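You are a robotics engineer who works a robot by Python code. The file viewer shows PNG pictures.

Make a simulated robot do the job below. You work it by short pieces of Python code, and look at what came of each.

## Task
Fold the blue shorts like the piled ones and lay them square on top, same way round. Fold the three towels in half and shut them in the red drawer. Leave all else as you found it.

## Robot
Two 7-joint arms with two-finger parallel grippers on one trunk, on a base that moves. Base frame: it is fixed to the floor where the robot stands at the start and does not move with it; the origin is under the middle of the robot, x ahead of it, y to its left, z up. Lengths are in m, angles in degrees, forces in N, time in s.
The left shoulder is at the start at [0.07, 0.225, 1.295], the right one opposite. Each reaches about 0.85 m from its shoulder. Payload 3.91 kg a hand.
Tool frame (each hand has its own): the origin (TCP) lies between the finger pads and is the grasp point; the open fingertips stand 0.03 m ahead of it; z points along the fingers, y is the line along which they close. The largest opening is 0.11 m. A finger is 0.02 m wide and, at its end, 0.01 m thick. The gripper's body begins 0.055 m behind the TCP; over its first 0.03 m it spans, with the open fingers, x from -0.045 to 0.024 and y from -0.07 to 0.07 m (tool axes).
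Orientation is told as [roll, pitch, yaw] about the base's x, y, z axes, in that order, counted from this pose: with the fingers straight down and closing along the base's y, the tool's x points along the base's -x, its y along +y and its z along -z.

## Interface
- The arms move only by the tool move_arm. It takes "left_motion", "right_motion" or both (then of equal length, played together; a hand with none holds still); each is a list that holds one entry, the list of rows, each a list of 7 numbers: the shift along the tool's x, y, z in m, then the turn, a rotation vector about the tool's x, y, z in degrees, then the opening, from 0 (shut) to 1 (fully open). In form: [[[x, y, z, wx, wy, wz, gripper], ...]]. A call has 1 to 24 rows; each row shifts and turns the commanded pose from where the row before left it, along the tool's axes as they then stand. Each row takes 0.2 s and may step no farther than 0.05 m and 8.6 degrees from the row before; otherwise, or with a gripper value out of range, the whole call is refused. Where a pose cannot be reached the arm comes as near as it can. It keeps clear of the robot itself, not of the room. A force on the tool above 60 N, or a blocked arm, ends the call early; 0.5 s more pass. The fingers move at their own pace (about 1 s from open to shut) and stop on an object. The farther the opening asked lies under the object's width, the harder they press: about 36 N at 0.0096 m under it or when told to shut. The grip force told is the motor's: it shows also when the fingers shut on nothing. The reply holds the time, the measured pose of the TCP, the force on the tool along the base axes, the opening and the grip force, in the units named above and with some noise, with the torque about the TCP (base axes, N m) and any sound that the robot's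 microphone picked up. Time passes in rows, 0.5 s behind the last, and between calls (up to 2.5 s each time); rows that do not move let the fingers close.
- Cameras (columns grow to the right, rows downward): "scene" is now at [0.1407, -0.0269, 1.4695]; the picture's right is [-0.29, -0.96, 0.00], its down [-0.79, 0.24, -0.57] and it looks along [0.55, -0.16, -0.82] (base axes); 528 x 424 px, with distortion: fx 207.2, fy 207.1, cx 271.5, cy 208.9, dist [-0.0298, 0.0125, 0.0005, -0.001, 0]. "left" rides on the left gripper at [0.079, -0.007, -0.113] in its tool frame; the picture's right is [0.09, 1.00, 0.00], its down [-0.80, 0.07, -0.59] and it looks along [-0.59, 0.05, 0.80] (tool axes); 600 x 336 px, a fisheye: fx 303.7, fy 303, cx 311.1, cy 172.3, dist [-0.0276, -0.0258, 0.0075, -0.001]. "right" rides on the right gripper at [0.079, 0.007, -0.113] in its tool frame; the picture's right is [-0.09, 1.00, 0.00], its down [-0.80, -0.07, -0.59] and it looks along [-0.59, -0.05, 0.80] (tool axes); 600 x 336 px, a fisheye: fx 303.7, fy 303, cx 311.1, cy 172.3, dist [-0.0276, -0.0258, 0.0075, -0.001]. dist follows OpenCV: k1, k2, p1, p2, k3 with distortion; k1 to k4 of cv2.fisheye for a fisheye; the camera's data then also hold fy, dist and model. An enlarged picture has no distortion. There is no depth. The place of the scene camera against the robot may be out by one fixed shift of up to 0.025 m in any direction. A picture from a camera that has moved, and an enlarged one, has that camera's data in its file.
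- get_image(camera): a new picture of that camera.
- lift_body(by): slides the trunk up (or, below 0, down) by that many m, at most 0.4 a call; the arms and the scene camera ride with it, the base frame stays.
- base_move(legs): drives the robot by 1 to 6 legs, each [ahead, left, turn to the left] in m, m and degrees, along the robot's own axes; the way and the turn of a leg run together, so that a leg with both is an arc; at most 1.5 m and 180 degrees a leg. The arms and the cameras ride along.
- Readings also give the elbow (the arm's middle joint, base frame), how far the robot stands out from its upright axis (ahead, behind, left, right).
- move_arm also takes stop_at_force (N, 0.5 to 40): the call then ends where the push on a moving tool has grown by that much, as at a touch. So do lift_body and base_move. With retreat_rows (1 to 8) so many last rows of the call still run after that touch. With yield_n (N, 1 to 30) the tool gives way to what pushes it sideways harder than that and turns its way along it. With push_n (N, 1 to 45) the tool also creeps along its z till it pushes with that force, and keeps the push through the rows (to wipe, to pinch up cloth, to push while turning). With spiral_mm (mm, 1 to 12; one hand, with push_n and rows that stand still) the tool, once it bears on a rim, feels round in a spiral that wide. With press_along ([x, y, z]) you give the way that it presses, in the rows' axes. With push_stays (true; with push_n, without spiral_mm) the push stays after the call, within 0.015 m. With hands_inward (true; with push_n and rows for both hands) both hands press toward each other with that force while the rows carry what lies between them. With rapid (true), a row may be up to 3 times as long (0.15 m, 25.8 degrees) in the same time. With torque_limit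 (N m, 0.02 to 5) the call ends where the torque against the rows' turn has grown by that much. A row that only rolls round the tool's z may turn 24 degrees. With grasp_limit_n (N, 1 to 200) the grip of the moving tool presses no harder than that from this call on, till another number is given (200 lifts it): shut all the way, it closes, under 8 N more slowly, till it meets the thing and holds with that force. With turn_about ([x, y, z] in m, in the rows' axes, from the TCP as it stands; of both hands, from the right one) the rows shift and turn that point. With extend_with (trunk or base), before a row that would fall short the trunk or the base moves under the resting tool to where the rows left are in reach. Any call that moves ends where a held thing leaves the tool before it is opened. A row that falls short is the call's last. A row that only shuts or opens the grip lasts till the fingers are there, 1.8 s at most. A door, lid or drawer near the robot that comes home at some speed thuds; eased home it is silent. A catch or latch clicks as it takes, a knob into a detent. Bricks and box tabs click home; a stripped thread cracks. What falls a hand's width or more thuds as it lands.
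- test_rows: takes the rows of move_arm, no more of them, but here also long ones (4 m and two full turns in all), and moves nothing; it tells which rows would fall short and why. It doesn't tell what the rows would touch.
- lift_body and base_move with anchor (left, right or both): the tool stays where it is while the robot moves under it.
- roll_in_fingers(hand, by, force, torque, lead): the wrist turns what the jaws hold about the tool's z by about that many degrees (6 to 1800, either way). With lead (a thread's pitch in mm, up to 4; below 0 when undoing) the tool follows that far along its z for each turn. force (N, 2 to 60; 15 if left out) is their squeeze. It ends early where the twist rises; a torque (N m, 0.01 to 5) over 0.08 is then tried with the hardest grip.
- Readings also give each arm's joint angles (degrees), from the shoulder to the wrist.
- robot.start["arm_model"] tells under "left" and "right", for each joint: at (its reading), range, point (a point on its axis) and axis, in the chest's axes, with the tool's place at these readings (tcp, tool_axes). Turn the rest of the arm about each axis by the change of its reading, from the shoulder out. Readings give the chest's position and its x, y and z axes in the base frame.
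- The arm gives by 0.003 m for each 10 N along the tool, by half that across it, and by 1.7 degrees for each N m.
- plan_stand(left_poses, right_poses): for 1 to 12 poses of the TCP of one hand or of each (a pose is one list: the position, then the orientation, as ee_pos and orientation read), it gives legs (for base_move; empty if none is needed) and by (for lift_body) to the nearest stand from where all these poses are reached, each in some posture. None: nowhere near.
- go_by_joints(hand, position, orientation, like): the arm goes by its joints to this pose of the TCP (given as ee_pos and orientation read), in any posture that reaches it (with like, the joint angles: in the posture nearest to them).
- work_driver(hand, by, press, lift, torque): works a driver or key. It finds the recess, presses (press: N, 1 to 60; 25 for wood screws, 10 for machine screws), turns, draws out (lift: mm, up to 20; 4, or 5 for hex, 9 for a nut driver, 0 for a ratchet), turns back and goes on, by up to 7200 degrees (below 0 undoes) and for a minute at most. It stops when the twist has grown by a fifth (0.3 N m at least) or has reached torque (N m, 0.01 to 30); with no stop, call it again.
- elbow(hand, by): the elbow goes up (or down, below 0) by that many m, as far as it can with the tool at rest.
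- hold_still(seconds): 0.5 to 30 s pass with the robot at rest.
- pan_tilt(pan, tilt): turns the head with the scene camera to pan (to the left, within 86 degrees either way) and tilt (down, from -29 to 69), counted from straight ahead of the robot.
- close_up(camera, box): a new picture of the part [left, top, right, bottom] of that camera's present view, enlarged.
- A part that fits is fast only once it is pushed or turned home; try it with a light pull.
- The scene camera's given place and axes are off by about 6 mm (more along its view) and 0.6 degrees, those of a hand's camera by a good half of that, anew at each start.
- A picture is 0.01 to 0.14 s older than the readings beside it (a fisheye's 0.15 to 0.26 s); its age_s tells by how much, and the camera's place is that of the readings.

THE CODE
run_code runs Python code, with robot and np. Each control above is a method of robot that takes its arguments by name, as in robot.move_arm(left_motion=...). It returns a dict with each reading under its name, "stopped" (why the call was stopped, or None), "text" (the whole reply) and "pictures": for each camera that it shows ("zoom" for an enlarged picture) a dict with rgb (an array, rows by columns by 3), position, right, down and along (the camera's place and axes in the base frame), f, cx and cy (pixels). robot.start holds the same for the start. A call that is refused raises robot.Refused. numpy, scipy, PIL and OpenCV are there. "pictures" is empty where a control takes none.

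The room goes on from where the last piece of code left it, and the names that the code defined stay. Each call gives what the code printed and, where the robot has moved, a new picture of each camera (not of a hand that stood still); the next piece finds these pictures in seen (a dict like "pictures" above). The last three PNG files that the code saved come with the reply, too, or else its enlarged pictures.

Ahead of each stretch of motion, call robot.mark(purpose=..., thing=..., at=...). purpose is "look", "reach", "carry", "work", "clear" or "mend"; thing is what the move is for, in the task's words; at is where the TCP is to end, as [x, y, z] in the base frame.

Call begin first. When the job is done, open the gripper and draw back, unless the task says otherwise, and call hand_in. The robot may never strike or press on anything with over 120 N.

Request:
begin()

```text
The code runs in /workdir/runs/start0.
clock: 0.0
left_ee_pos: [0.4249, 0.1242, 0.8154]
left_orientation: [0.1, 0.1, -0.1]
left_contact_force: [0.0, 0.0, 0.0]
left_wrist_torque: [0.0, 0.0, 0.0]
left_gripper_width: 0.1099
left_gripper_force: 0.1
left_joint angles: [-2.5, 1.2, -17.0, 97.9, 4.0, -95.1, 13.0]
left_elbow: [0.076, 0.225, 0.994]
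right_ee_pos: [0.4037, -0.1839, 0.8059]
right_orientation: [0.0, 0.1, -0.1]
right_contact_force: [0.0, 0.0, 0.0]
right_wrist_torque: [0.0, 0.0, 0.0]
right_gripper_width: 0.1099
right_gripper_force: 0.0
right_joint angles: [53.6, 43.6, -85.2, 95.2, -70.2, -27.4, 135.7]
right_elbow: [0.257, -0.418, 1.159]
trunk travel left (down, up): [-0.79, 0.15]
robot x, y, heading: [-0.0009, -0.0031, 0.3]
stands out: [0.49, 0.26, 0.28, 0.49]
chest position: [0.0043, -0.001, 1.2947]
chest axes: [[1.0, 0.0, -0.0033], [0.0, 1.0, 0.0007], [0.0033, -0.0007, 1.0]]
head pan, tilt: [-16.7, 55.1]
at 0 s; pictures: scene, right, left
```

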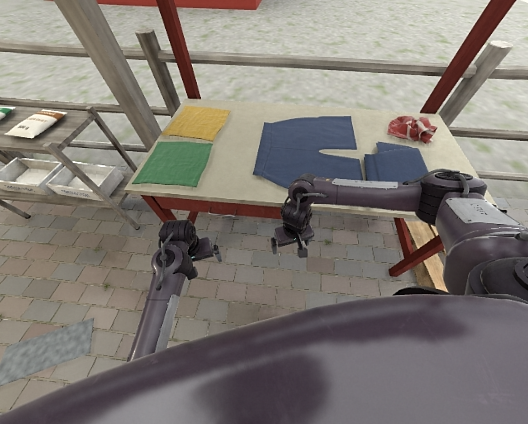

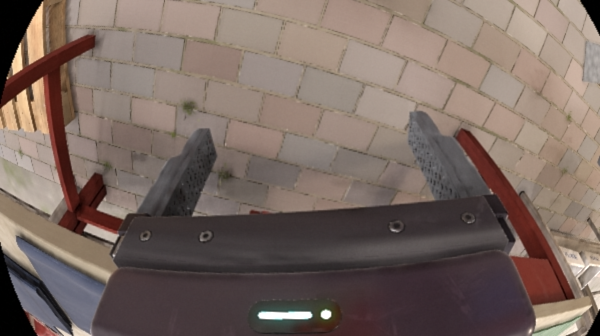

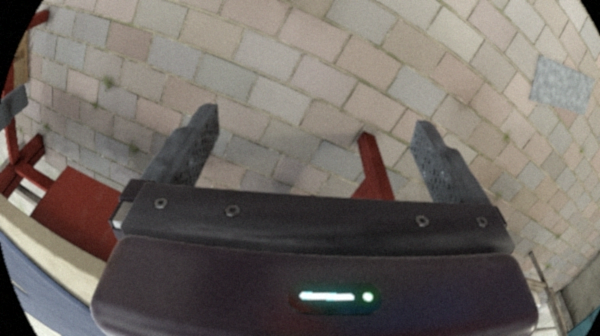

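```python
import json
def short(d):
    return {k:(v if k not in('pictures',) else list(v.keys())) for k,v in d.items()}
print(short(robot.start))
p=robot.start['pictures']['scene']
print({k:v for k,v in p.items() if k!='rgb'})
a=robot.close_up(camera='scene',box=[110,80,290,230])
b=robot.close_up(camera='scene',box=[240,90,460,240])
c=robot.close_up(camera='scene',box=[0,0,528,320])
print({k:v for k,v in a['pictures']['zoom'].items() if k!='rgb'}, a['pictures']['zoom']['rgb'].shape)
```

```text
{'stopped': None, 'text': 'clock: 0.0\nleft_ee_pos: [0.4249, 0.1242, 0.8154]\nleft_orientation: [0.1, 0.1, -0.1]\nleft_contact_force: [0.0, 0.0, 0.0]\nleft_wrist_torque: [0.0, 0.0, 0.0]\nleft_gripper_width: 0.1099\nleft_gripper_force: 0.1\nleft_joint angles: [-2.5, 1.2, -17.0, 97.9, 4.0, -95.1, 13.0]\nleft_elbow: [0.076, 0.225, 0.994]\nright_ee_pos: [0.4037, -0.1839, 0.8059]\nright_orientation: [0.0, 0.1, -0.1]\nright_contact_force: [0.0, 0.0, 0.0]\nright_wrist_torque: [0.0, 0.0, 0.0]\nright_gripper_width: 0.1099\nright_gripper_force: 0.0\nright_joint angles: [53.6, 43.6, -85.2, 95.2, -70.2, -27.4, 135.7]\nright_elbow: [0.257, -0.418, 1.159]\ntrunk travel left (down, up): [-0.79, 0.15]\nrobot x, y, heading: [-0.0009, -0.0031, 0.3]\nstands out: [0.49, 0.26, 0.28, 0.49]\nchest position: [0.0043, -0.001, 1.2947]\nchest axes: [[1.0, 0.0, -0.0033], [0.0, 1.0, 0.0007], [0.0033, -0.0007, 1.0]]\nhead pan, tilt: [-16.7, 55.1]', 'clock': 0.0, 'left_ee_pos': [0.4249, 0.1242, 0.8154], 'left_orientation': [0.1, 0.1, -0.1], 'left_contact_force': [0.0, 0.0, 0.0], 'left_wrist_torque': [0.0, 0.0, 0.0], 'left_gripper_width': 0.1099, 'left_gripper_force': 0.1, 'left_joint angles': [-2.5, 1.2, -17.0, 97.9, 4.0, -95.1, 13.0], 'left_elbow': [0.076, 0.225, 0.994], 'right_ee_pos': [0.4037, -0.1839, 0.8059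], 'right_orientation': [0.0, 0.1, -0.1], 'right_contact_force': [0.0, 0.0, 0.0], 'right_wrist_torque': [0.0, 0.0, 0.0], 'right_gripper_width': 0.1099, 'right_gripper_force': 0.0, 'right_joint angles': [53.6, 43.6, -85.2, 95.2, -70.2, -27.4, 135.7], 'right_elbow': [0.257, -0.418, 1.159], 'trunk travel left (down, up)': [-0.79, 0.15], 'robot x, y, heading': [-0.0009, -0.0031, 0.3], 'stands out': [0.49, 0.26, 0.28, 0.49], 'chest position': [0.0043, -0.001, 1.2947], 'chest axes': [[1.0, 0.0, -0.0033], [0.0, 1.0, 0.0007], [0.0033, -0.0007, 1.0]], 'head pan, tilt': [-16.7, 55.1], 'pictures': ['scene', 'right', 'left'], 'arm_model': {'left': {'at': [-2.47, 1.17, -16.99, 97.89, 4.0, -95.14, 12.96], 'range': [[-66.0, 170.0], [-23.0, 147.0], [-147.0, 147.0], [2.0, 144.0], [-84.0, 84.0], [-115.0, 115.0], [-172.0, 172.0]], 'point': [[0.0657, 0.156, 0.0003], [0.0657, 0.226, 0.0002], [0.0622, 0.2277, -0.0897], [0.0729, 0.226, -0.3003], [0.346, 0.1424, -0.2936], [0.4187, 0.1255, -0.2865], [0.419, 0.1255, -0.3415]], 'axis': [[0.0, -1.0, 0.0007], [0.9992, 0.0, -0.0398], [0.0398, -0.0198, 0.999], [-0.2928, -0.9561, -0.0072], [-0.0917, 0.0205, 0.9956], [-0.2256, -0.9742, -0.0007], [-0.0044, 0.0003, 1.0]], 'slides': [False, False, False, False, False, False, False], 'tcp': [0.4196, 0.1255, -0.4765], 'tool_axes': [[-1.0, 0.0013, -0.0044], [0.0013, 1.0, -0.0003], [0.0044, -0.0003, -1.0]]}, 'right': {'at': [53.57, 43.63, -85.24, 95.24, -70.15, -27.44, 135.66], 'range': [[-66.0, 170.0], [-23.0, 147.0], [-147.0, 147.0], [2.0, 144.0], [-84.0, 84.0], [-115.0, 115.0], [-172.0, 172.0]], 'point': [[0.0657, -0.154, 0.0005], [0.0657, -0.224, 0.0006], [0.1183, -0.2862, -0.0379], [0.253, -0.4167, -0.1345], [0.4218, -0.2065, -0.229], [0.3975, -0.1824, -0.2957], [0.3977, -0.1825, -0.3507]], 'axis': [[0.0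, -1.0, 0.0007], [-0.5912, -0.0006, -0.8065], [0.5838, -0.6903, -0.4274], [0.543, -0.0595, 0.8376], [0.6365, -0.6216, -0.4567], [0.6996, 0.7145, 0.0025], [0.0051, -0.0015, -1.0]], 'slides': [False, False, False, False, False, False, False], 'tcp': [0.3984, -0.1827, -0.4857], 'tool_axes': [[-1.0, 0.0011, -0.0051], [0.0011, 1.0, -0.0015], [0.0051, -0.0015, -1.0]]}}}
{'position': array([ 0.1407, -0.0269,  1.4695]), 'right': array([-2.877e-01, -9.577e-01,  2.000e-04]), 'down': array([-0.7874,  0.2364, -0.5693]), 'along': array([ 0.5451, -0.1639, -0.8222]), 'f': 207.2, 'cx': 271.5, 'cy': 208.9, 'fy': 207.1, 'dist': array([-0.0298,  0.0125,  0.0005, -0.001 ,  0.    ]), 'model': 'radial', 'age_s': 0.044}
{'position': array([ 0.1407, -0.0269,  1.4695]), 'right': array([-2.877e-01, -9.577e-01,  2.000e-04]), 'down': array([-0.7874,  0.2364, -0.5693]), 'along': array([ 0.5451, -0.1639, -0.8222]), 'f': 577.3, 'cx': 466.2, 'cy': 365.5, 'age_s': 0.044} (425, 528, 3)
at 0 s; pictures: 002_zoom.png, 003_zoom.png, 004_zoom.png
```

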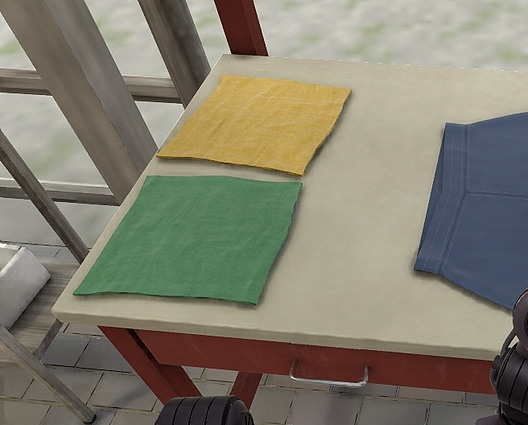

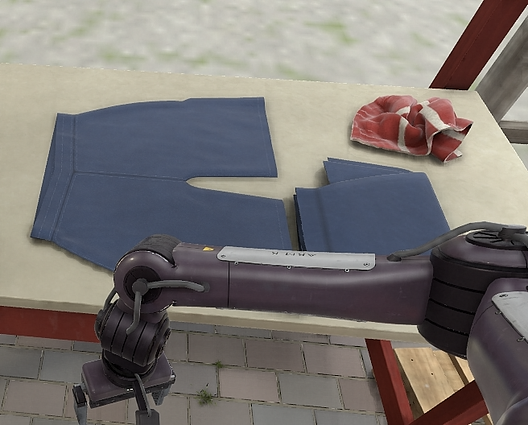

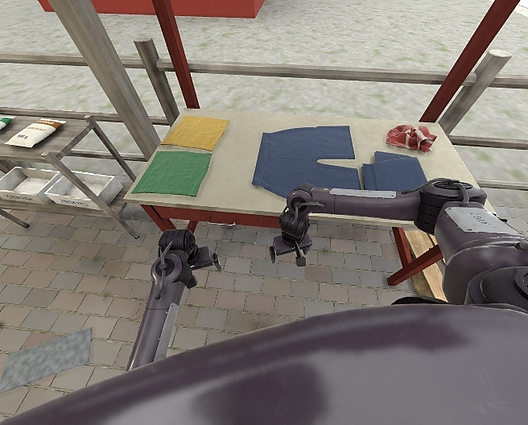

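```python
from PIL import Image
def save(pic,name,scale=1):
    im=Image.fromarray(np.asarray(pic['rgb']).astype(np.uint8))
    if scale!=1: im=im.resize((int(im.width*scale),int(im.height*scale)),Image.LANCZOS)
    im.save(name)
def zoom(cam,box,name=None,scale=2):
    z=robot.close_up(camera=cam,box=box)['pictures']['zoom']
    if name: save(z,name,scale)
    return z
z1=zoom('scene',[352,130,440,200],'z1.png')
z2=zoom('scene',[375,100,450,160],'z2.png')
z3=zoom('scene',[245,105,375,205],'z3.png')
```

```text
at 0 s; pictures: z1.png, z2.png, z3.png
```

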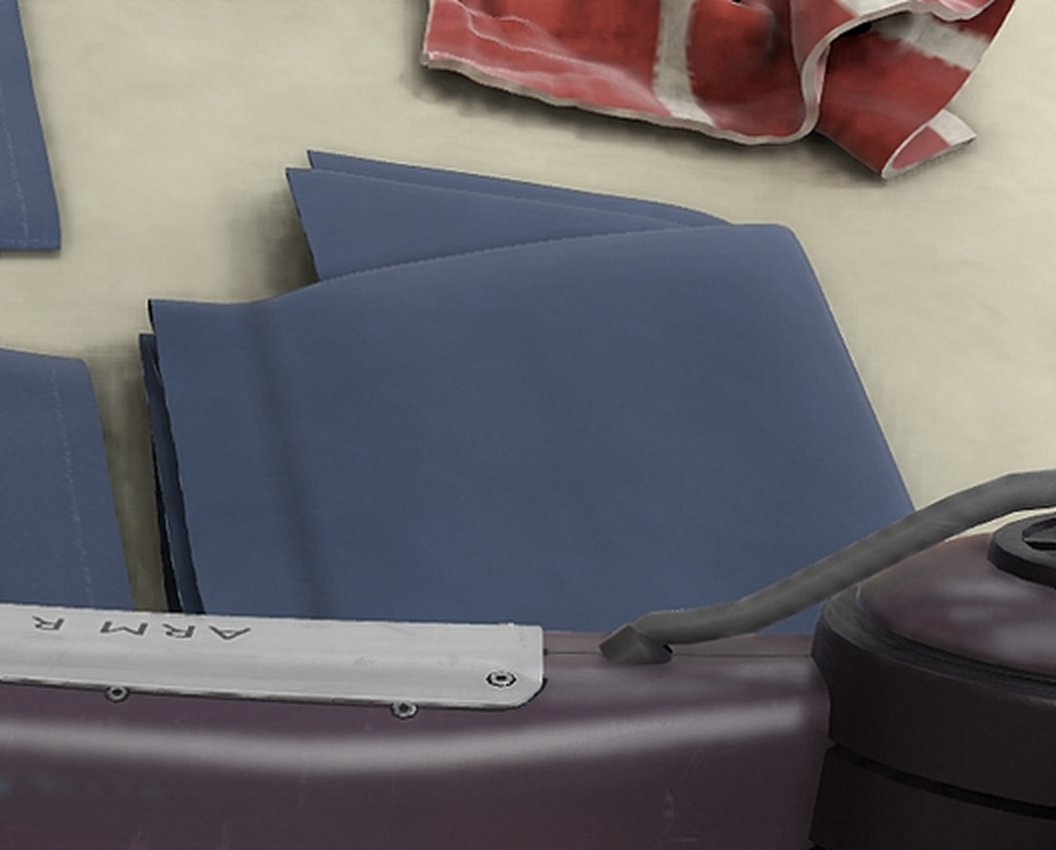

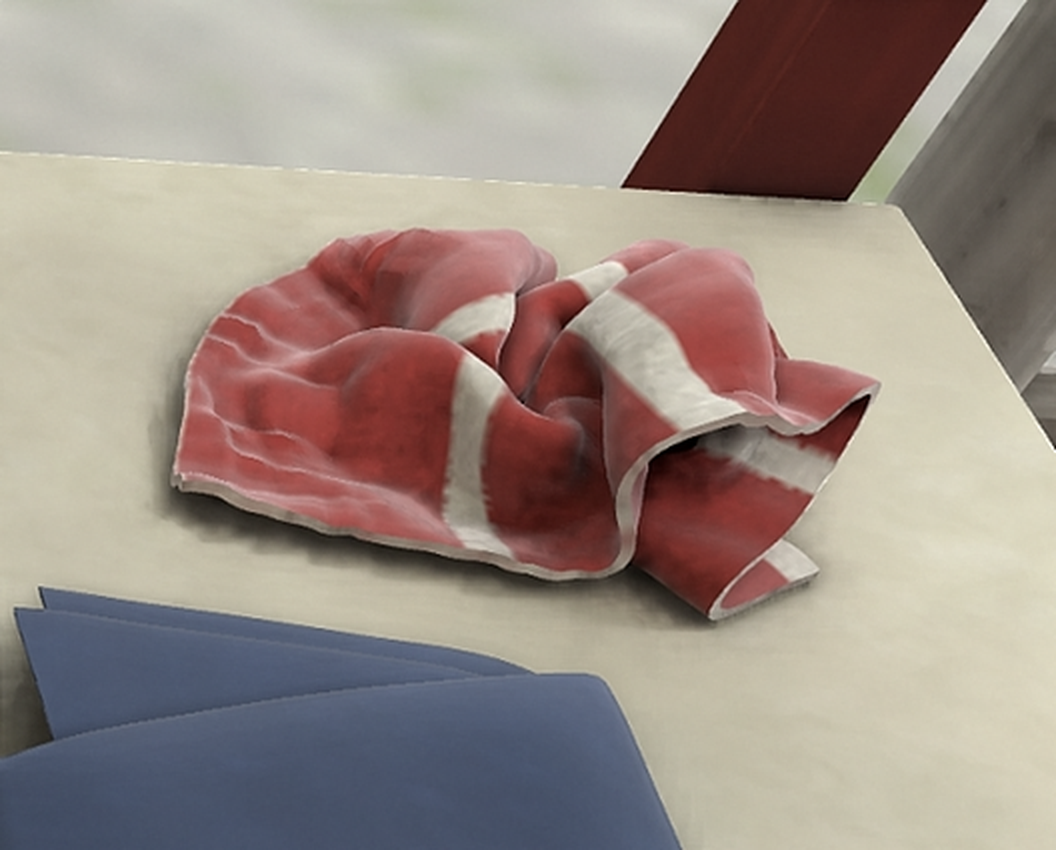

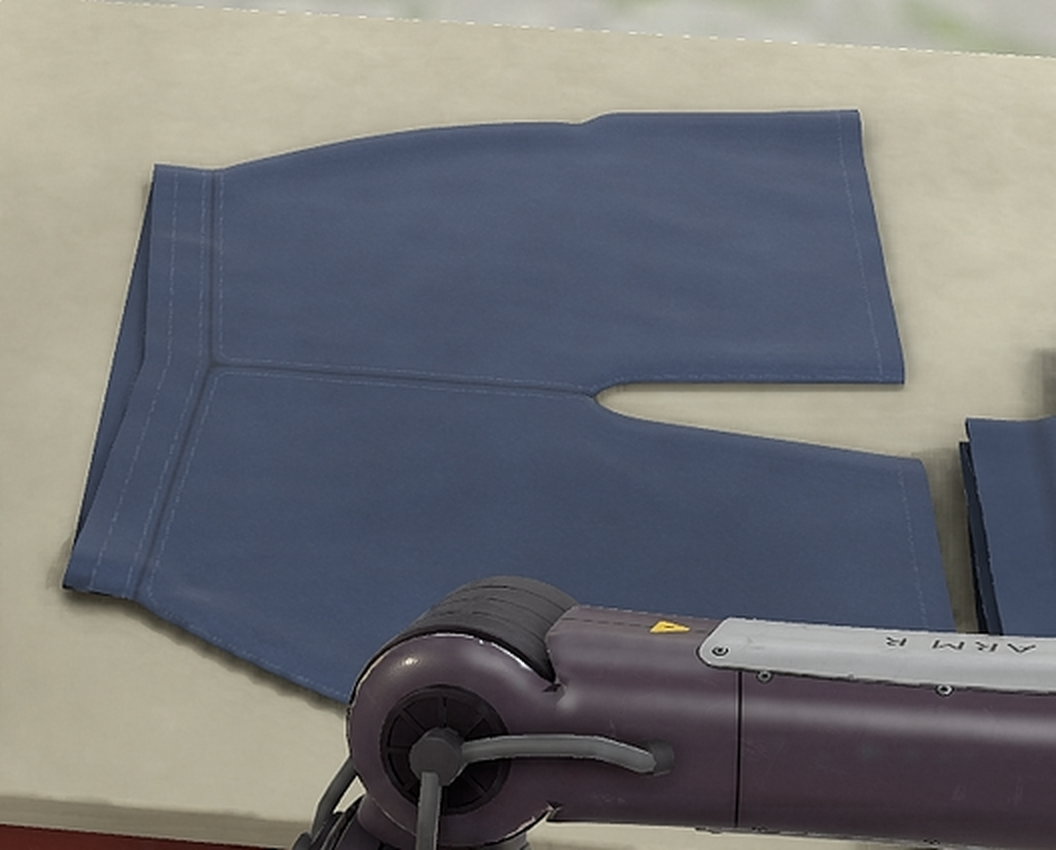

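```python
import cv2
from scipy.spatial.transform import Rotation as Rot
np.set_printoptions(precision=4,suppress=True,linewidth=160)
def camR(p):
    R=np.array([p['right'],p['down'],p['along']],float).T
    u,s,vt=np.linalg.svd(R); return u@vt
def Kof(p): return np.array([[p['f'],0,p['cx']],[0,p.get('fy',p['f']),p['cy']],[0,0,1.]])
def ray(p,u,v):
    pts=np.array([[[u,v]]],float); K=Kof(p); m=p.get('model')
    if m=='fisheye': n=cv2.fisheye.undistortPoints(pts,K,np.array(p['dist'],float))[0,0]
    elif m=='radial': n=cv2.undistortPoints(pts,K,np.array(p['dist'],float))[0,0]
    else: n=np.array([(u-p['cx'])/p['f'],(v-p['cy'])/p.get('fy',p['f'])])
    d=camR(p)@np.array([n[0],n[1],1.]); return np.array(p['position'],float),d/np.linalg.norm(d)
def onz(p,u,v,z):
    o,d=ray(p,u,v); return o+d*(z-o[2])/d[2]
def proj(p,P):
    P=np.atleast_2d(np.array(P,float)); c=(P-np.array(p['position']))@camR(p); m=p.get('model')
    if m=='fisheye':
        r=np.hypot(c[:,0],c[:,1]); th=np.arctan2(r,c[:,2]); k=p['dist']
        td=th*(1+k[0]*th**2+k[1]*th**4+k[2]*th**6+k[3]*th**8); s=td/np.maximum(r,1e-9)
        x,y=c[:,0]*s,c[:,1]*s; bad=th>1.45
    else:
        x,y=c[:,0]/c[:,2],c[:,1]/c[:,2]; bad=c[:,2]<0.01
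        if m=='radial':
            k1,k2,p1,p2,k3=p['dist']; r2=x*x+y*y; g=1+k1*r2+k2*r2*r2+k3*r2**3
            x,y=x*g+2*p1*x*y+p2*(r2+2*x*x),y*g+p1*(r2+2*y*y)+2*p2*x*y
    o=np.stack([p['f']*x+p['cx'],p.get('fy',p['f'])*y+p['cy']],1); o[bad]=-1e4
    return o
def tri(obs):
    A=np.zeros((3,3));b=np.zeros(3); rs=[ray(*o) for o in obs]
    for o,d in rs:
        M=np.eye(3)-np.outer(d,d);A+=M;b+=M@o
    X=np.linalg.solve(A,b)
    return X,[float(np.linalg.norm(np.cross(X-o,d))) for o,d in rs]
S0=robot.start['pictures']
print({k:v for k,v in S0['left'].items() if k!='rgb'})
save(S0['left'],'l.png',2);save(S0['right'],'r.png',2);save(S0['scene'],'s.png',2.5)
for z in (0.72,0.76,0.8):
    print(z,[onz(S0['scene'],u,v,z)[:2] for u,v in [(124,190),(186,98),(438,116),(490,205)]])
```

```text
{'position': array([0.3463, 0.1173, 0.9284]), 'right': array([-0.0877,  0.9961,  0.0017]), 'down': array([0.8017, 0.0696, 0.5937]), 'along': array([ 0.5913,  0.0534, -0.8047]), 'f': 303.7, 'cx': 311.1, 'cy': 172.3, 'fy': 303.0, 'dist': array([-0.0276, -0.0258,  0.0075, -0.001 ]), 'model': 'fisheye', 'age_s': 0.194}
0.72 [array([0.944 , 0.4629]), array([1.7326, 0.1293]), array([ 1.0344, -1.438 ]), array([ 0.3726, -1.1366])]
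0.76 [array([0.9011, 0.4368]), array([1.6476, 0.121 ]), array([ 0.9867, -1.3626]), array([ 0.3602, -1.0773])]
0.8 [array([0.8583, 0.4106]), array([1.5627, 0.1127]), array([ 0.939 , -1.2873]), array([ 0.3479, -1.0181])]
at 0 s; pictures: l.png, r.png, s.png
```

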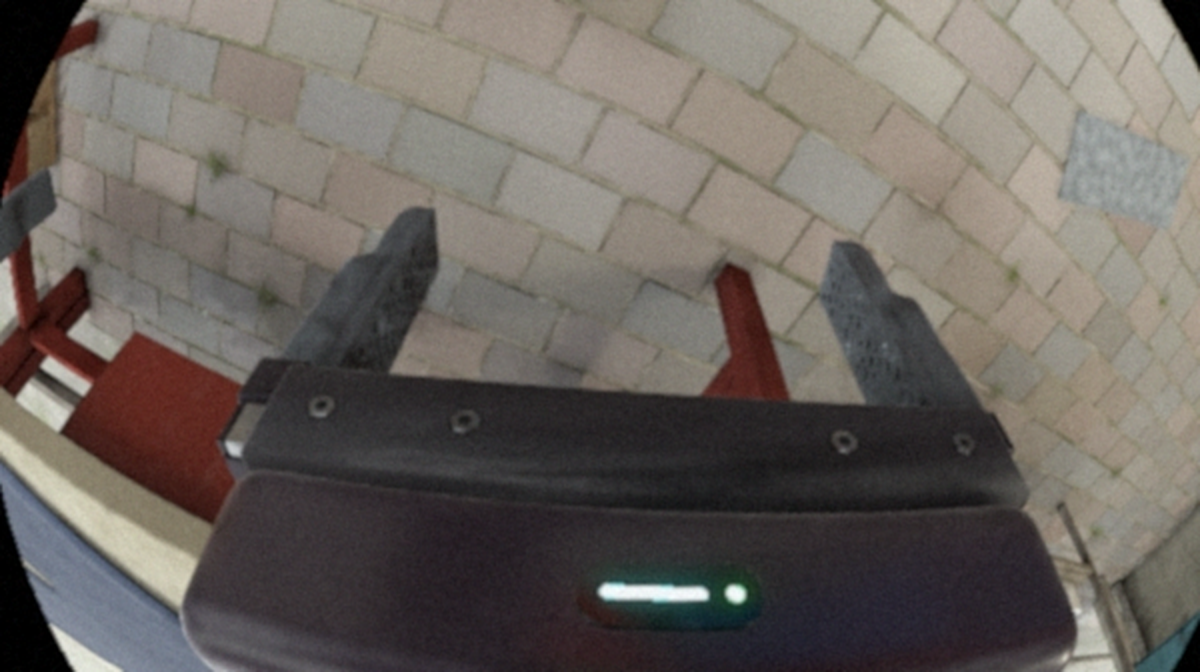

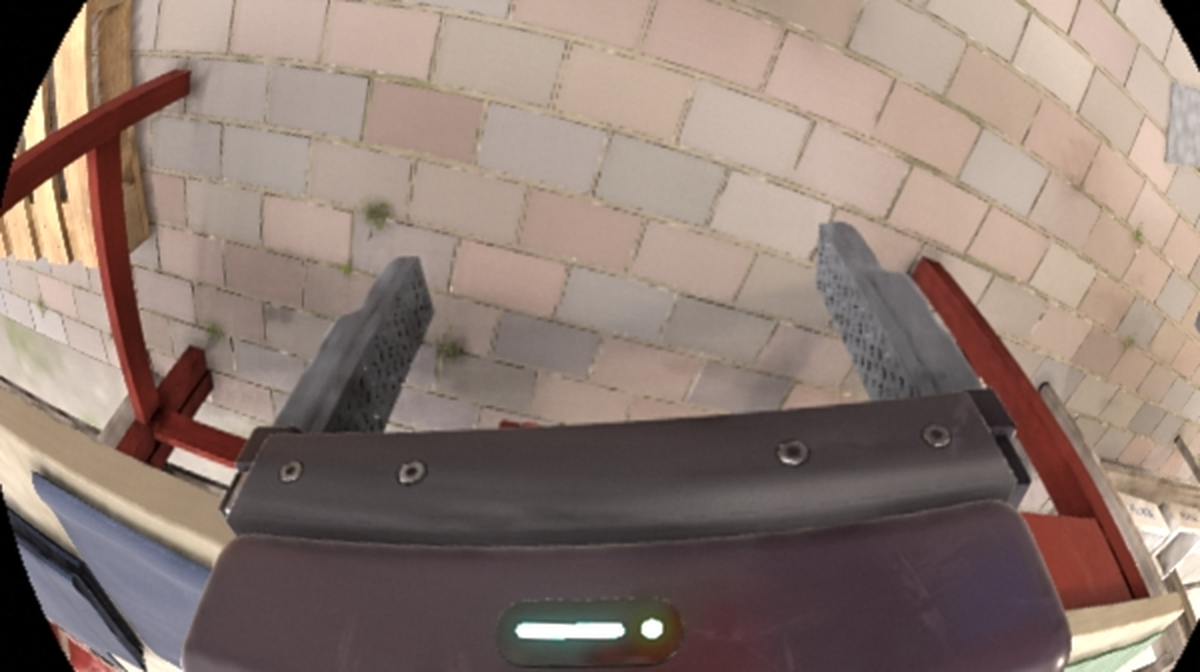

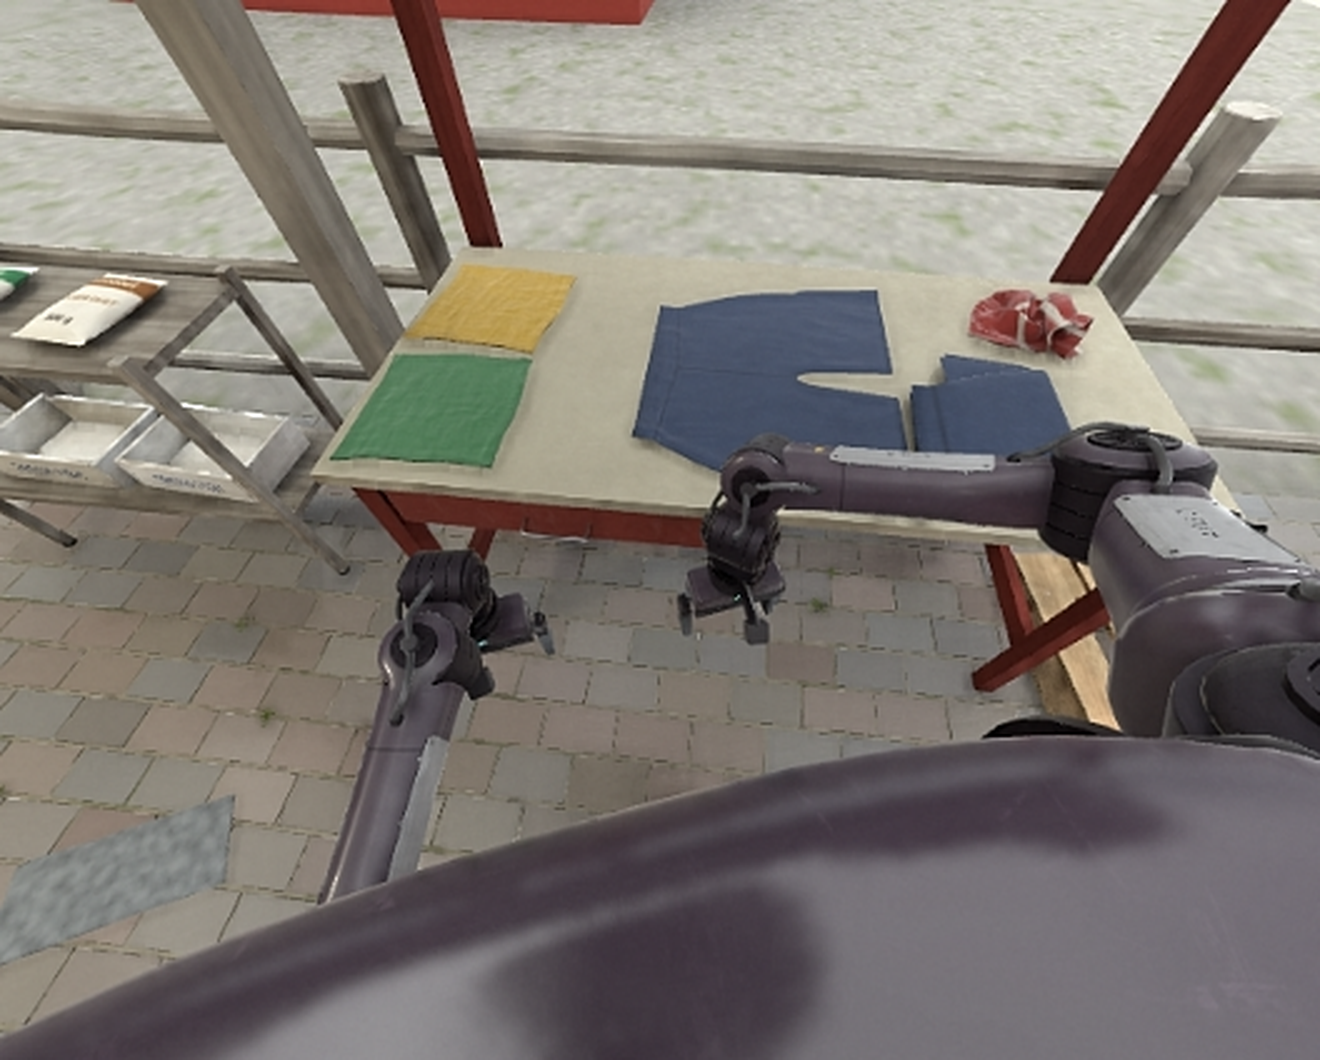

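```python
print(tri([(S0['scene'],312/2.5-.3,473/2.5-.3),(S0['right'],1181/2-.25,598/2-.25)]))
print(tri([(S0['scene'],492/2.5-.3,467/2.5-.3),(S0['right'],1160/2-.25,634/2-.25)]))
print(tri([(S0['scene'],332/2.5-.3,459/2.5-.3),(S0['right'],1160/2-.25,634/2-.25)]))
print('foot',onz(S0['scene'],980/2.5,688/2.5,0),onz(S0['right'],188/2,80/2,0),onz(S0['left'],95/2,30/2,0))
print('footL',onz(S0['right'],925/2,262/2,0),onz(S0['left'],732/2,266/2,0))
a=zoom('right',[480,220,600,336],'z1.png'); b=zoom('right',[0,170,140,336],'z2.png'); 
c=zoom('scene',[115,165,275,235],'z3.png')
```

```text
(array([0.8616, 0.4219, 0.7859]), [0.014835217704971477, 0.014835217704971388])
(array([0.6594, 0.1148, 0.8786]), [0.04474965424892963, 0.04474965424892963])
(array([0.8687, 0.3757, 0.8092]), [0.007830746897043182, 0.007830746897043231])
foot [ 0.3171 -0.9782  0.    ] [ 0.3353 -0.9688  0.    ] [ 0.3292 -0.9561 -0.    ]
footL [0.8585 0.3484 0.    ] [0.8398 0.3567 0.    ]
at 0 s; pictures: z1.png, z2.png, z3.png
```

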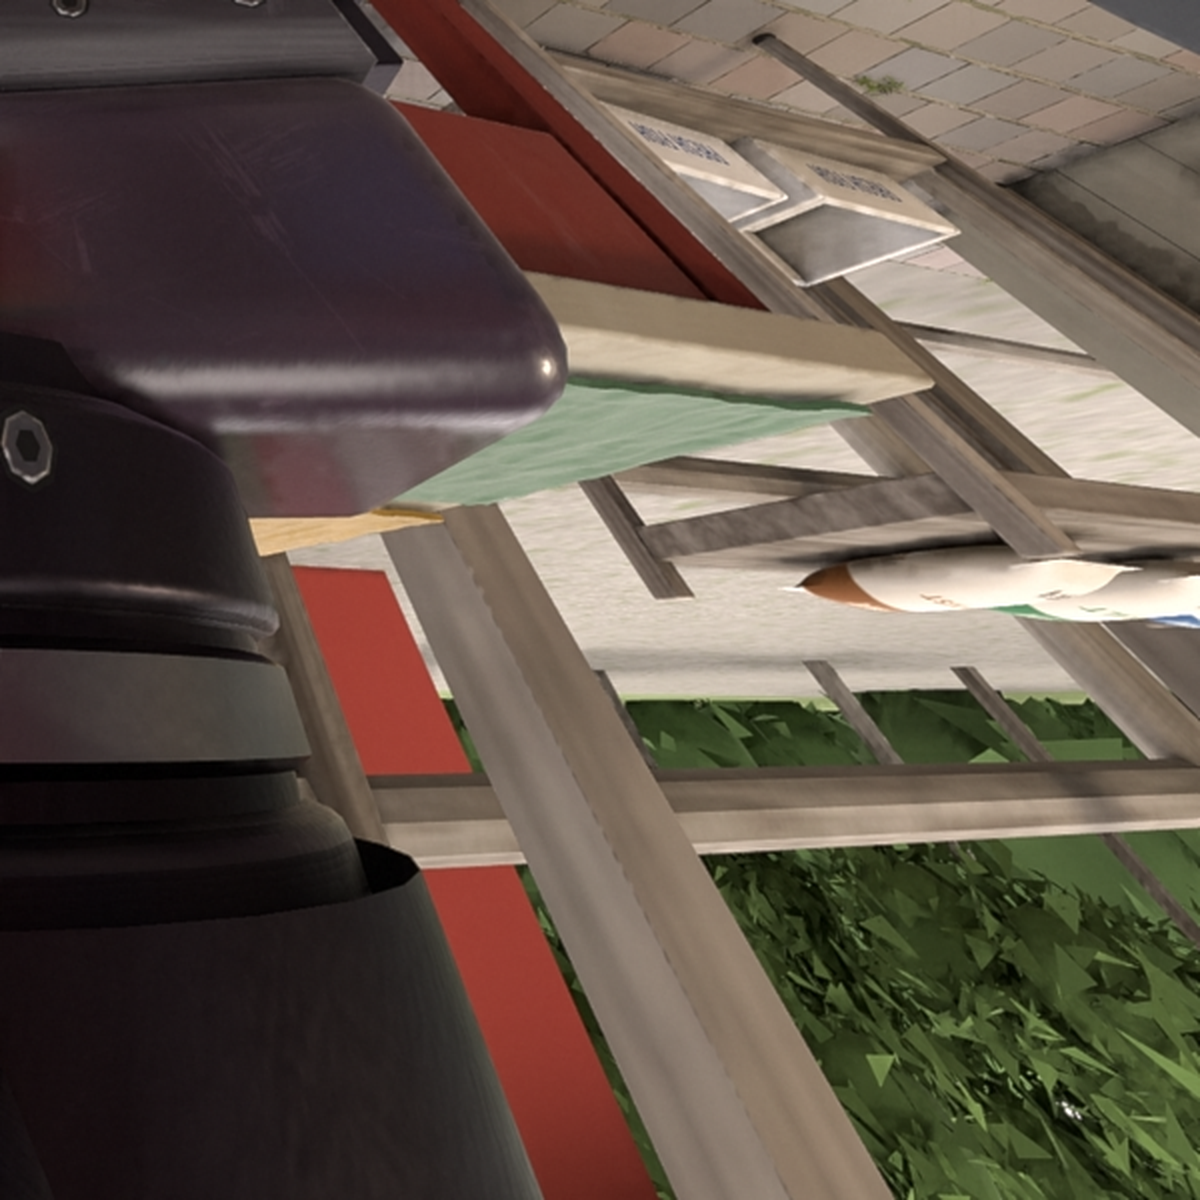

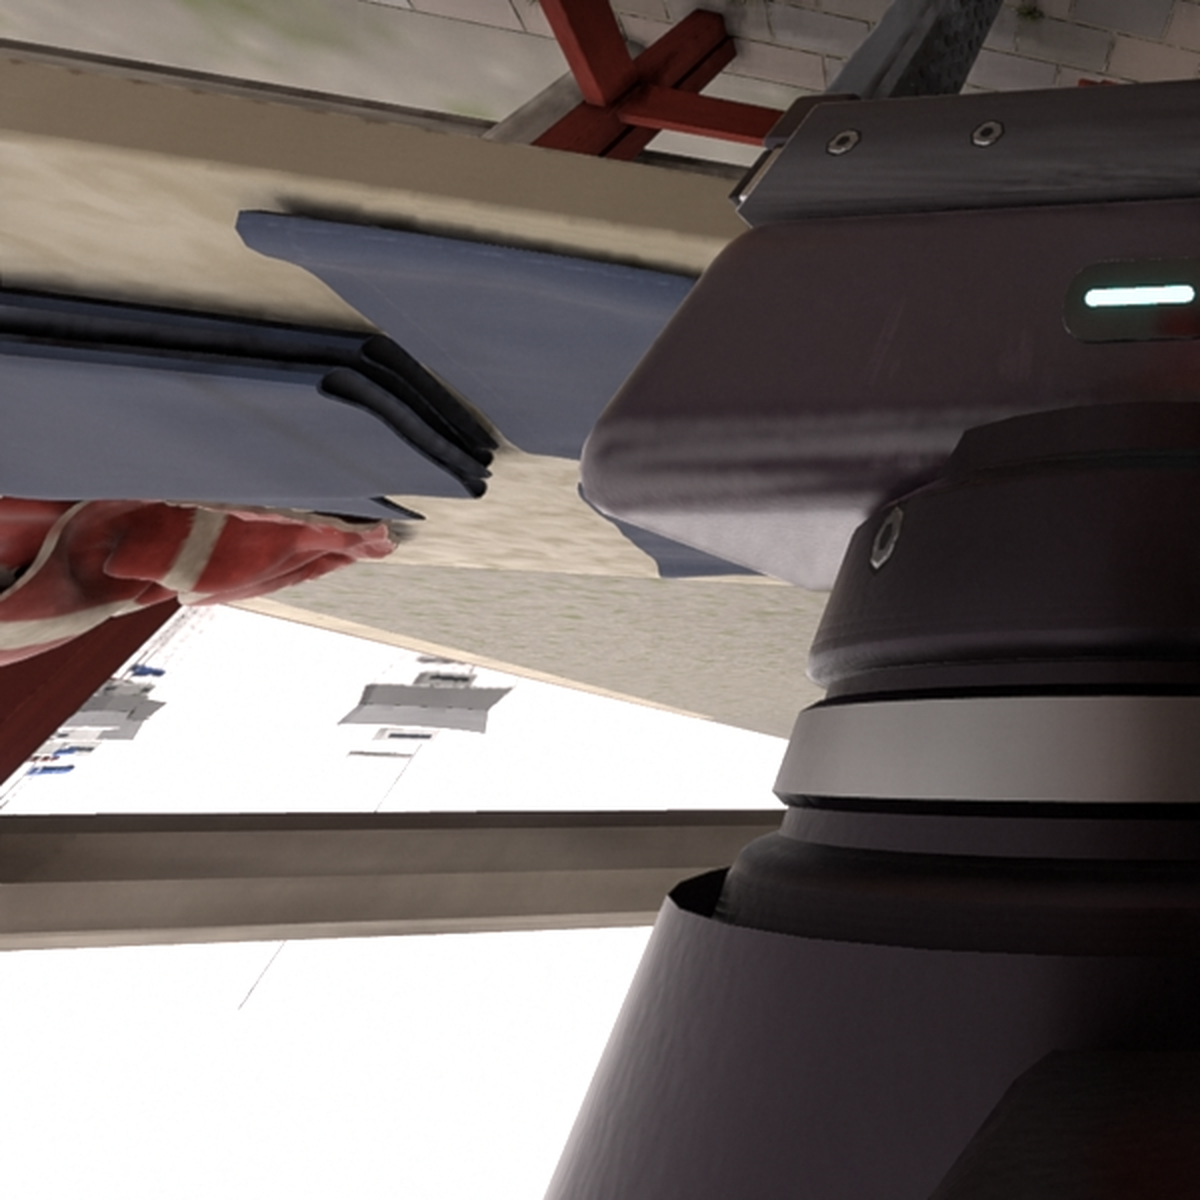

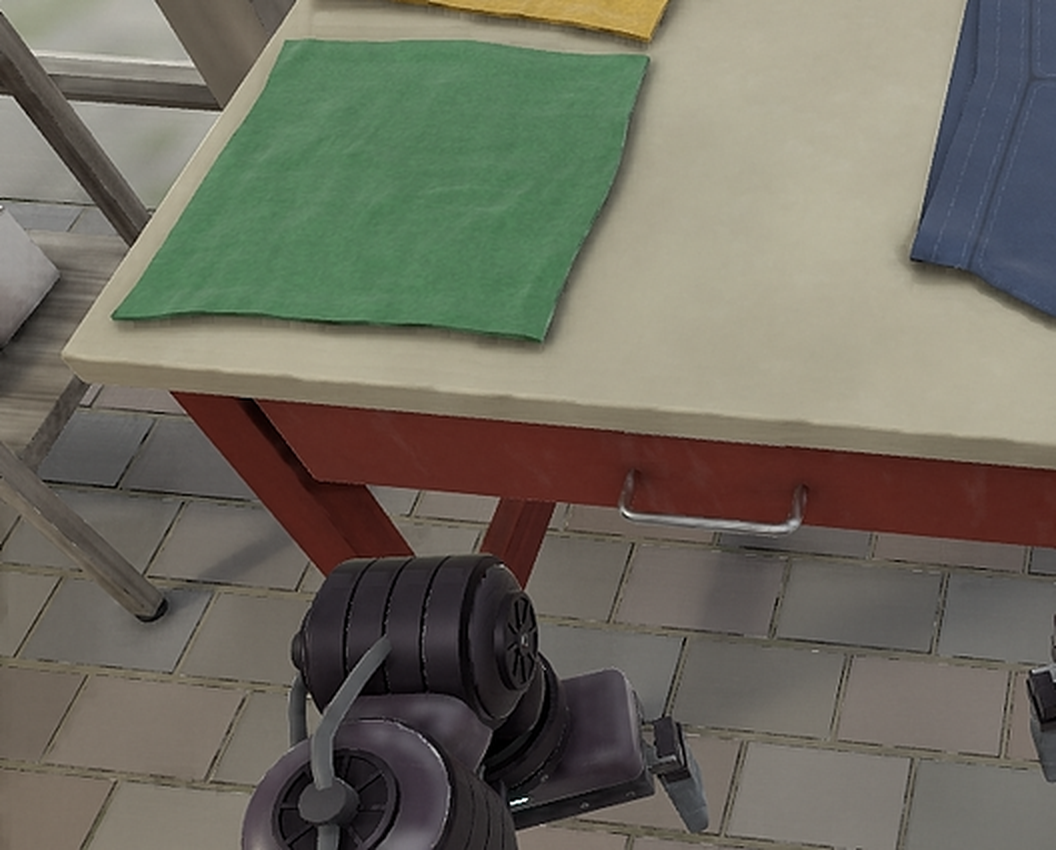

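```python
def h(p,u,v,s=2): return (p,(u+.5)/s-.5,(v+.5)/s-.5)
print('tablecorner',tri([h(a,934,385),h(c,62,356)]))
print('green',tri([h(a,868,408),h(c,112,318)]))
print('pile waist far',tri([h(b,484,493),h(z1,150,299)]))
print('pile leg far',tri([h(b,423,517),h(z1,308,150)]))
print('red corner',tri([h(b,396,540),h(z2,174,482)]))
print('shorts far hem',tri([h(b,662,577),h(z3,858,110)]))
print('shorts far hem in',tri([h(b,581,485),h(z3,904,383)]))
def topview(p,z,c0,ang,xr,yr,res=0.001,grid=0.1,name=None):
    # image up = +x(table), image left = +y(table)
    ca,sa=np.cos(np.radians(ang)),np.sin(np.radians(ang))
    xs=np.arange(xr[1],xr[0],-res); ys=np.arange(yr[1],yr[0],-res)
    X,Y=np.meshgrid(xs,ys,indexing='ij')
    P=np.stack([c0[0]+ca*X-sa*Y,c0[1]+sa*X+ca*Y,np.full_like(X,z)],-1).reshape(-1,3)
    uv=proj(p,P).reshape(len(xs),len(ys),2).astype(np.float32)
    im=cv2.remap(np.asarray(p['rgb']).astype(np.uint8),uv[...,0],uv[...,1],cv2.INTER_CUBIC).copy()
    if grid:
        ov=im.copy()
        for x in np.arange(np.ceil(xr[0]/grid)*grid,xr[1],grid):
            r=int(round((xr[1]-x)/res)); cv2.line(ov,(0,r),(im.shape[1],r),(255,255,255),1)
        for y in np.arange(np.ceil(yr[0]/grid)*grid,yr[1],grid):
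            q=int(round((yr[1]-y)/res)); cv2.line(ov,(q,0),(q,im.shape[0]),(255,255,255),1)
        im=cv2.addWeighted(im,.75,ov,.25,0)
        for x in np.arange(np.ceil(xr[0]/grid)*grid,xr[1],grid):
            r=int(round((xr[1]-x)/res)); cv2.putText(im,'%.2f'%x,(2,r-2),0,.4,(255,0,255),1)
        for y in np.arange(np.ceil(yr[0]/grid)*grid,yr[1],grid):
            q=int(round((yr[1]-y)/res)); cv2.putText(im,'%.2f'%y,(q+2,12),0,.4,(255,0,255),1)
    if name: Image.fromarray(im).save(name)
    return im
```

```text
tablecorner (array([0.8488, 0.4112, 0.8026]), [0.008380215839915078, 0.008380215839915158])
green (array([0.8664, 0.3798, 0.8091]), [0.008976420358389593, 0.008976420358389452])
pile waist far (array([ 0.7509, -0.6734,  0.8159]), [0.0017146438574519554, 0.0017146438574519363])
pile leg far (array([ 0.8219, -0.7937,  0.8112]), [4.549993253785132e-06, 4.549993253704797e-06])
red corner (array([ 0.8679, -0.8719,  0.8129]), [0.008925497838455004, 0.008925497838455065])
shorts far hem (array([ 1.0682, -0.779 ,  0.8087]), [0.000834764355173096, 0.0008347643551731794])
shorts far hem in (array([ 0.808 , -0.67  ,  0.7984]), [7.662018196589019e-05, 7.662018196589866e-05])
at 0 s; pictures: none, as the robot has not moved
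```

```python
ZT=0.80
big=zoom('scene',[110,80,510,240],'big.png',2.5)
cs=[onz(S0['scene'],u/2.5-.3,v/2.5-.3,ZT) for u,v in [(312,473),(462,247),(1095,286)]]
print(cs, np.degrees(np.arctan2(*(cs[1]-cs[0])[[1,0]])), np.degrees(np.arctan2(*(cs[1]-cs[2])[[1,0]]))-90)
print([onz(*h(c,u,v),ZT) for u,v in [(62,356),(1050,445)]])
topview(S0['scene'],ZT,(0,0),-21,(0.5,1.6),(-1.0,0.9),res=0.0013,name='top.png');
```

```text
[array([0.8642, 0.4092, 0.8   ]), array([1.5591, 0.1222, 0.8   ]), array([ 0.9561, -1.3005,  0.8   ])] -22.44343046876379 -22.97244124025046
[array([0.8615, 0.4106, 0.8   ]), array([ 0.6101, -0.1788,  0.8   ])]
at 0 s; pictures: big.png, top.png
```

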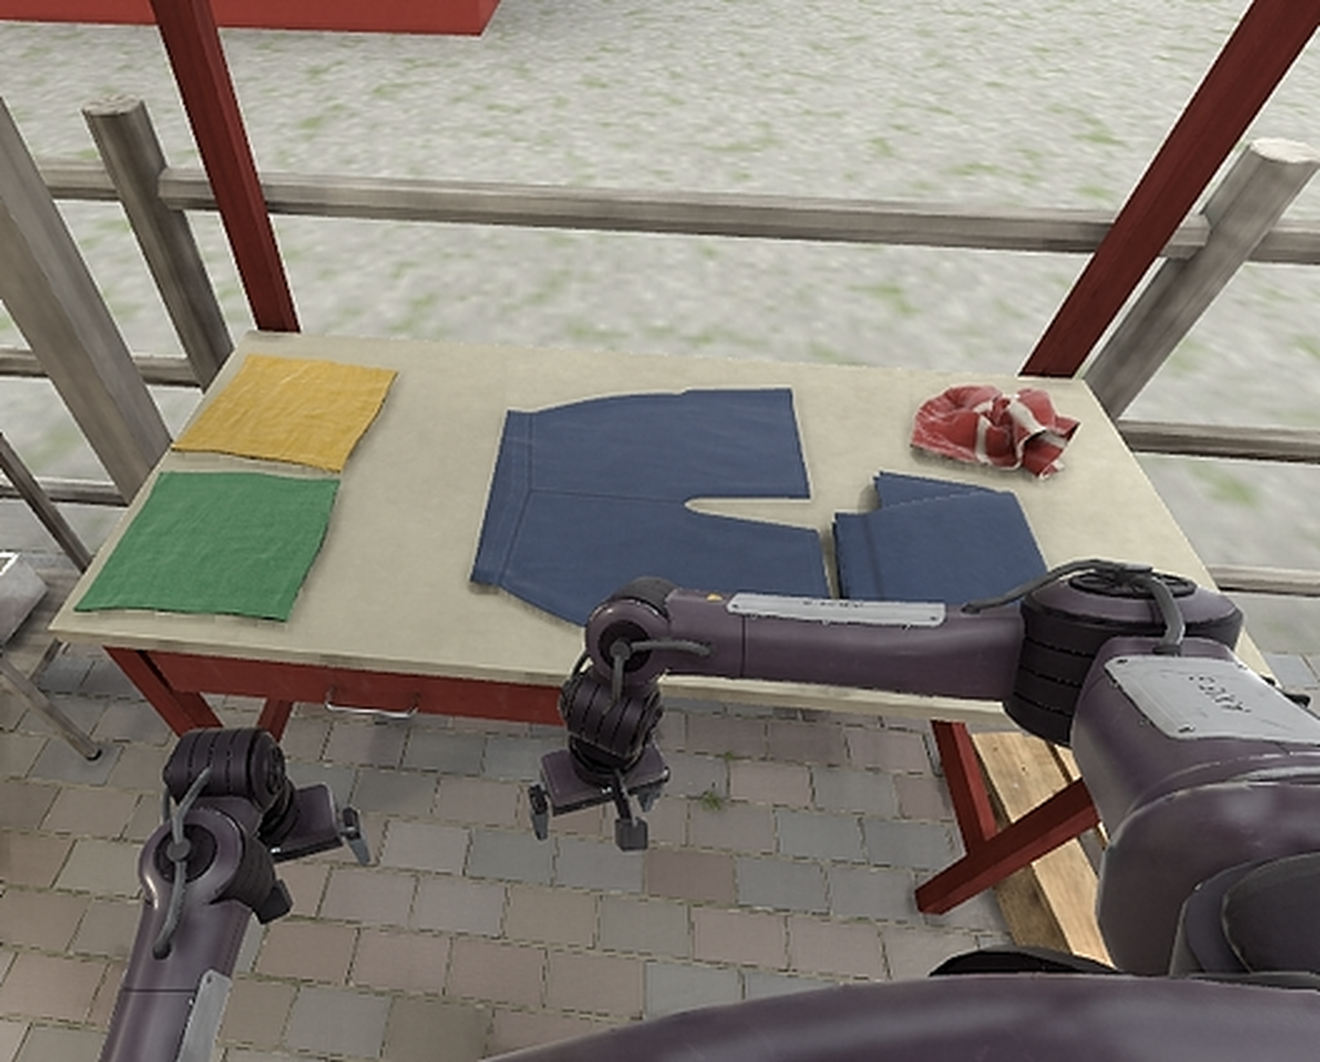

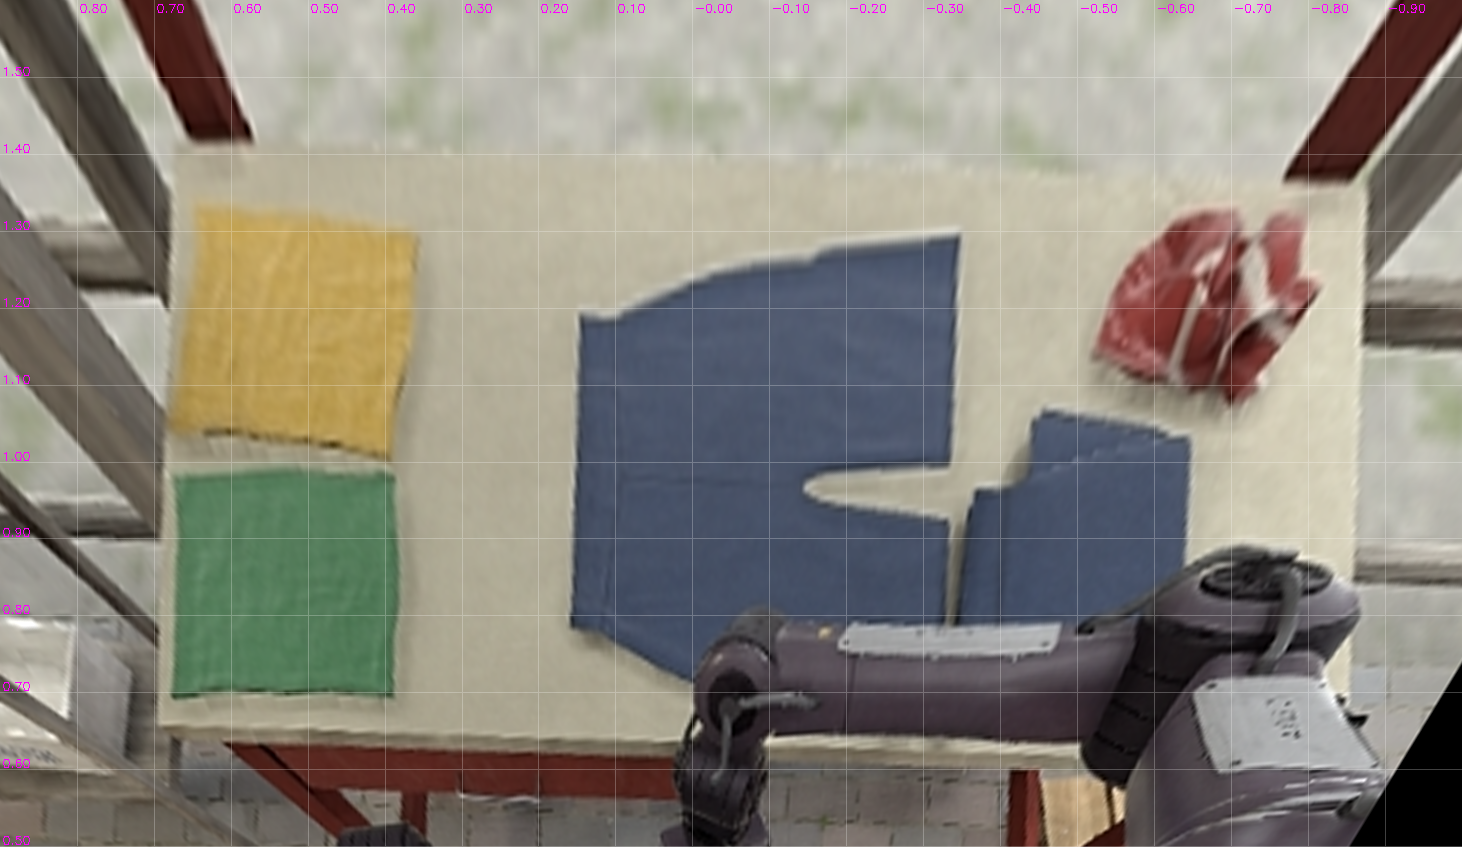

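```python
R0=np.diag([-1.,1,-1])
def RPY(o): return Rot.from_euler('xyz',o,degrees=True).as_matrix()@R0
def toRPY(R): return Rot.from_matrix(R@R0).as_euler('xyz',degrees=True)
def Rz(a): return Rot.from_euler('z',a,degrees=True).as_matrix()
def Ry(a): return Rot.from_euler('y',a,degrees=True).as_matrix()
def Rx(a): return Rot.from_euler('x',a,degrees=True).as_matrix()
ST=dict(robot.start)
def upd(r):
    global ST
    ST={**ST,**r}; return r
def pose(hd): return np.array(ST[hd+'_ee_pos'],float),RPY(ST[hd+'_orientation'])
def relrow(p0,Ra,p1,Rb,g):
    return [float(x) for x in list(Ra.T@(p1-p0))+list(np.degrees(Rot.from_matrix(Ra.T@Rb).as_rotvec()))+[g]]
def trows(hd,poses,g=1.0):
    p,R=pose(hd);rows=[]
    for q,Q in poses:
        rows.append(relrow(p,R,np.array(q,float),Q,g));p,R=np.array(q,float),Q
    return rows
r=robot.test_rows(left_motion=[trows('left',[([x,0.05,0.8],RPY([0,0,-90])) for x in (0.35,0.3,0.25,0.2,0.15,0.1,0.05,0.0)])])
print(r.keys()); print(r['text'])
```

```text
dict_keys(['stopped', 'text', 'left hand would fall short', 'pictures'])
left hand would fall short: row 8 (row 8: the arm would meet the robot's body; short by 0.017 m and 0.0 degrees; no clear posture reaches the last pose from here; it does with the base -0.071 m ahead and 0.071 to the left; with extend_with the robot looks for a place from which the rows are in reach)
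at 0 s; pictures: scene
```

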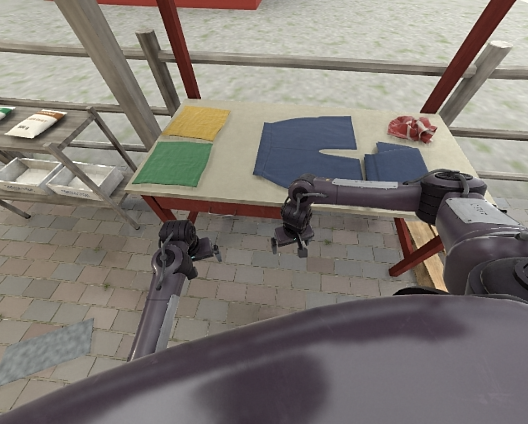

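```python
def T(hd,poses):
    r=robot.test_rows(**{hd+'_motion':[trows(hd,poses)]})
    return r['text']
for z in (0.8,0.85,0.9,0.95,1.0):
    print(z,T('left',[([x,0.0,z],RPY([0,0,-90])) for x in (0.35,0.3,0.25,0.2,0.15,0.1,0.05,0.0)])[:330])
for z in (0.9,1.0,1.05,1.1,1.15,1.2):
    print(z,T('right',[([0.3,-0.1,z],RPY([60,0,0]))]+[([x,0.02,z],RPY([80,0,0])) for x in (0.3,0.25,0.2,0.15,0.1,0.05,0.0)])[:330])
```

```text
0.8 left hand would fall short: row 8 (row 8: the arm would meet the robot's body; short by 0.017 m and 0.0 degrees; no clear posture reaches the last pose from here; it does with the base -0.071 m ahead and 0.071 to the left; with extend_with the robot looks for a place from which the rows are in reach)
0.85 left hand would fall short: row 1, 2, 3, 4, 5, 6, 7, 8 (row 1: the arm would meet the robot's body; short by 0.103 m and 62.0 degrees; no clear posture reaches the last pose from here; it does with the base -0.071 m ahead and -0.071 to the left; with extend_with the robot looks for a place from which the rows are in reach)
0.9 left hand would fall short: row 1, 2, 3, 4, 5, 6, 7, 8 (row 1: the arm would meet the robot's body; short by 0.132 m and 70.0 degrees; no clear posture reaches the last pose from here; it does with the base 0.0 m ahead and 0.1 to the left and the trunk moved by 0.15; with extend_with the robot looks for a place from which the ro
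0.95 left hand would fall short: row 1, 2, 3, 4, 5, 6, 7, 8 (row 1: the arm would meet the robot's body; short by 0.162 m and 73.0 degrees; no clear posture reaches the last pose from here; it does with the base 0.0 m ahead and 0.1 to the left and the trunk moved by 0.15; with extend_with the robot looks for a place from which the ro
1.0 left hand would fall short: row 1, 2, 3, 4, 5, 6, 7, 8 (row 1: the arm would meet the robot's body; short by 0.199 m and 77.0 degrees; no clear posture reaches the last pose from here; it does with the base 0.0 m ahead and 0.1 to the left and the trunk moved by 0.15; with extend_with the robot looks for a place from which the ro
0.9 every row is in reach
1.0 every row is in reach
1.05 right hand would fall short: row 5, 6, 7, 8 (row 5: joint 4 at its end (1 is at the shoulder); short by 0.036 m and 0.0 degrees; the last pose is in reach with the trunk moved by 0.05 m; with extend_with the robot looks for a place from which the rows are in reach)
1.1 right hand would fall short: row 4, 5, 6, 7, 8 (row 4: joint 4 at its end (1 is at the shoulder); short by 0.051 m and 0.0 degrees; the last pose is in reach with the trunk moved by 0.1 m; with extend_with the robot looks for a place from which the rows are in reach)
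1.15 right hand would fall short: row 1, 3, 4, 5, 6, 7, 8 (row 1: joint 4 at its end (1 is at the shoulder); short by 0.021 m and 3.0 degrees; the last pose is in reach with the trunk moved by 0.15 m; with extend_with the robot looks for a place from which the rows are in reach)
1.2 right hand would fall short: row 2, 3, 4, 5, 6, 7, 8 (row 2: joint 4, 5 at its end (1 is at the shoulder); short by 0.122 m and 20.0 degrees; the last pose is in reach with the trunk moved by -0.4 m; with extend_with the robot looks for a place from which the rows are in reach)
at 0 s; pictures: scene
```

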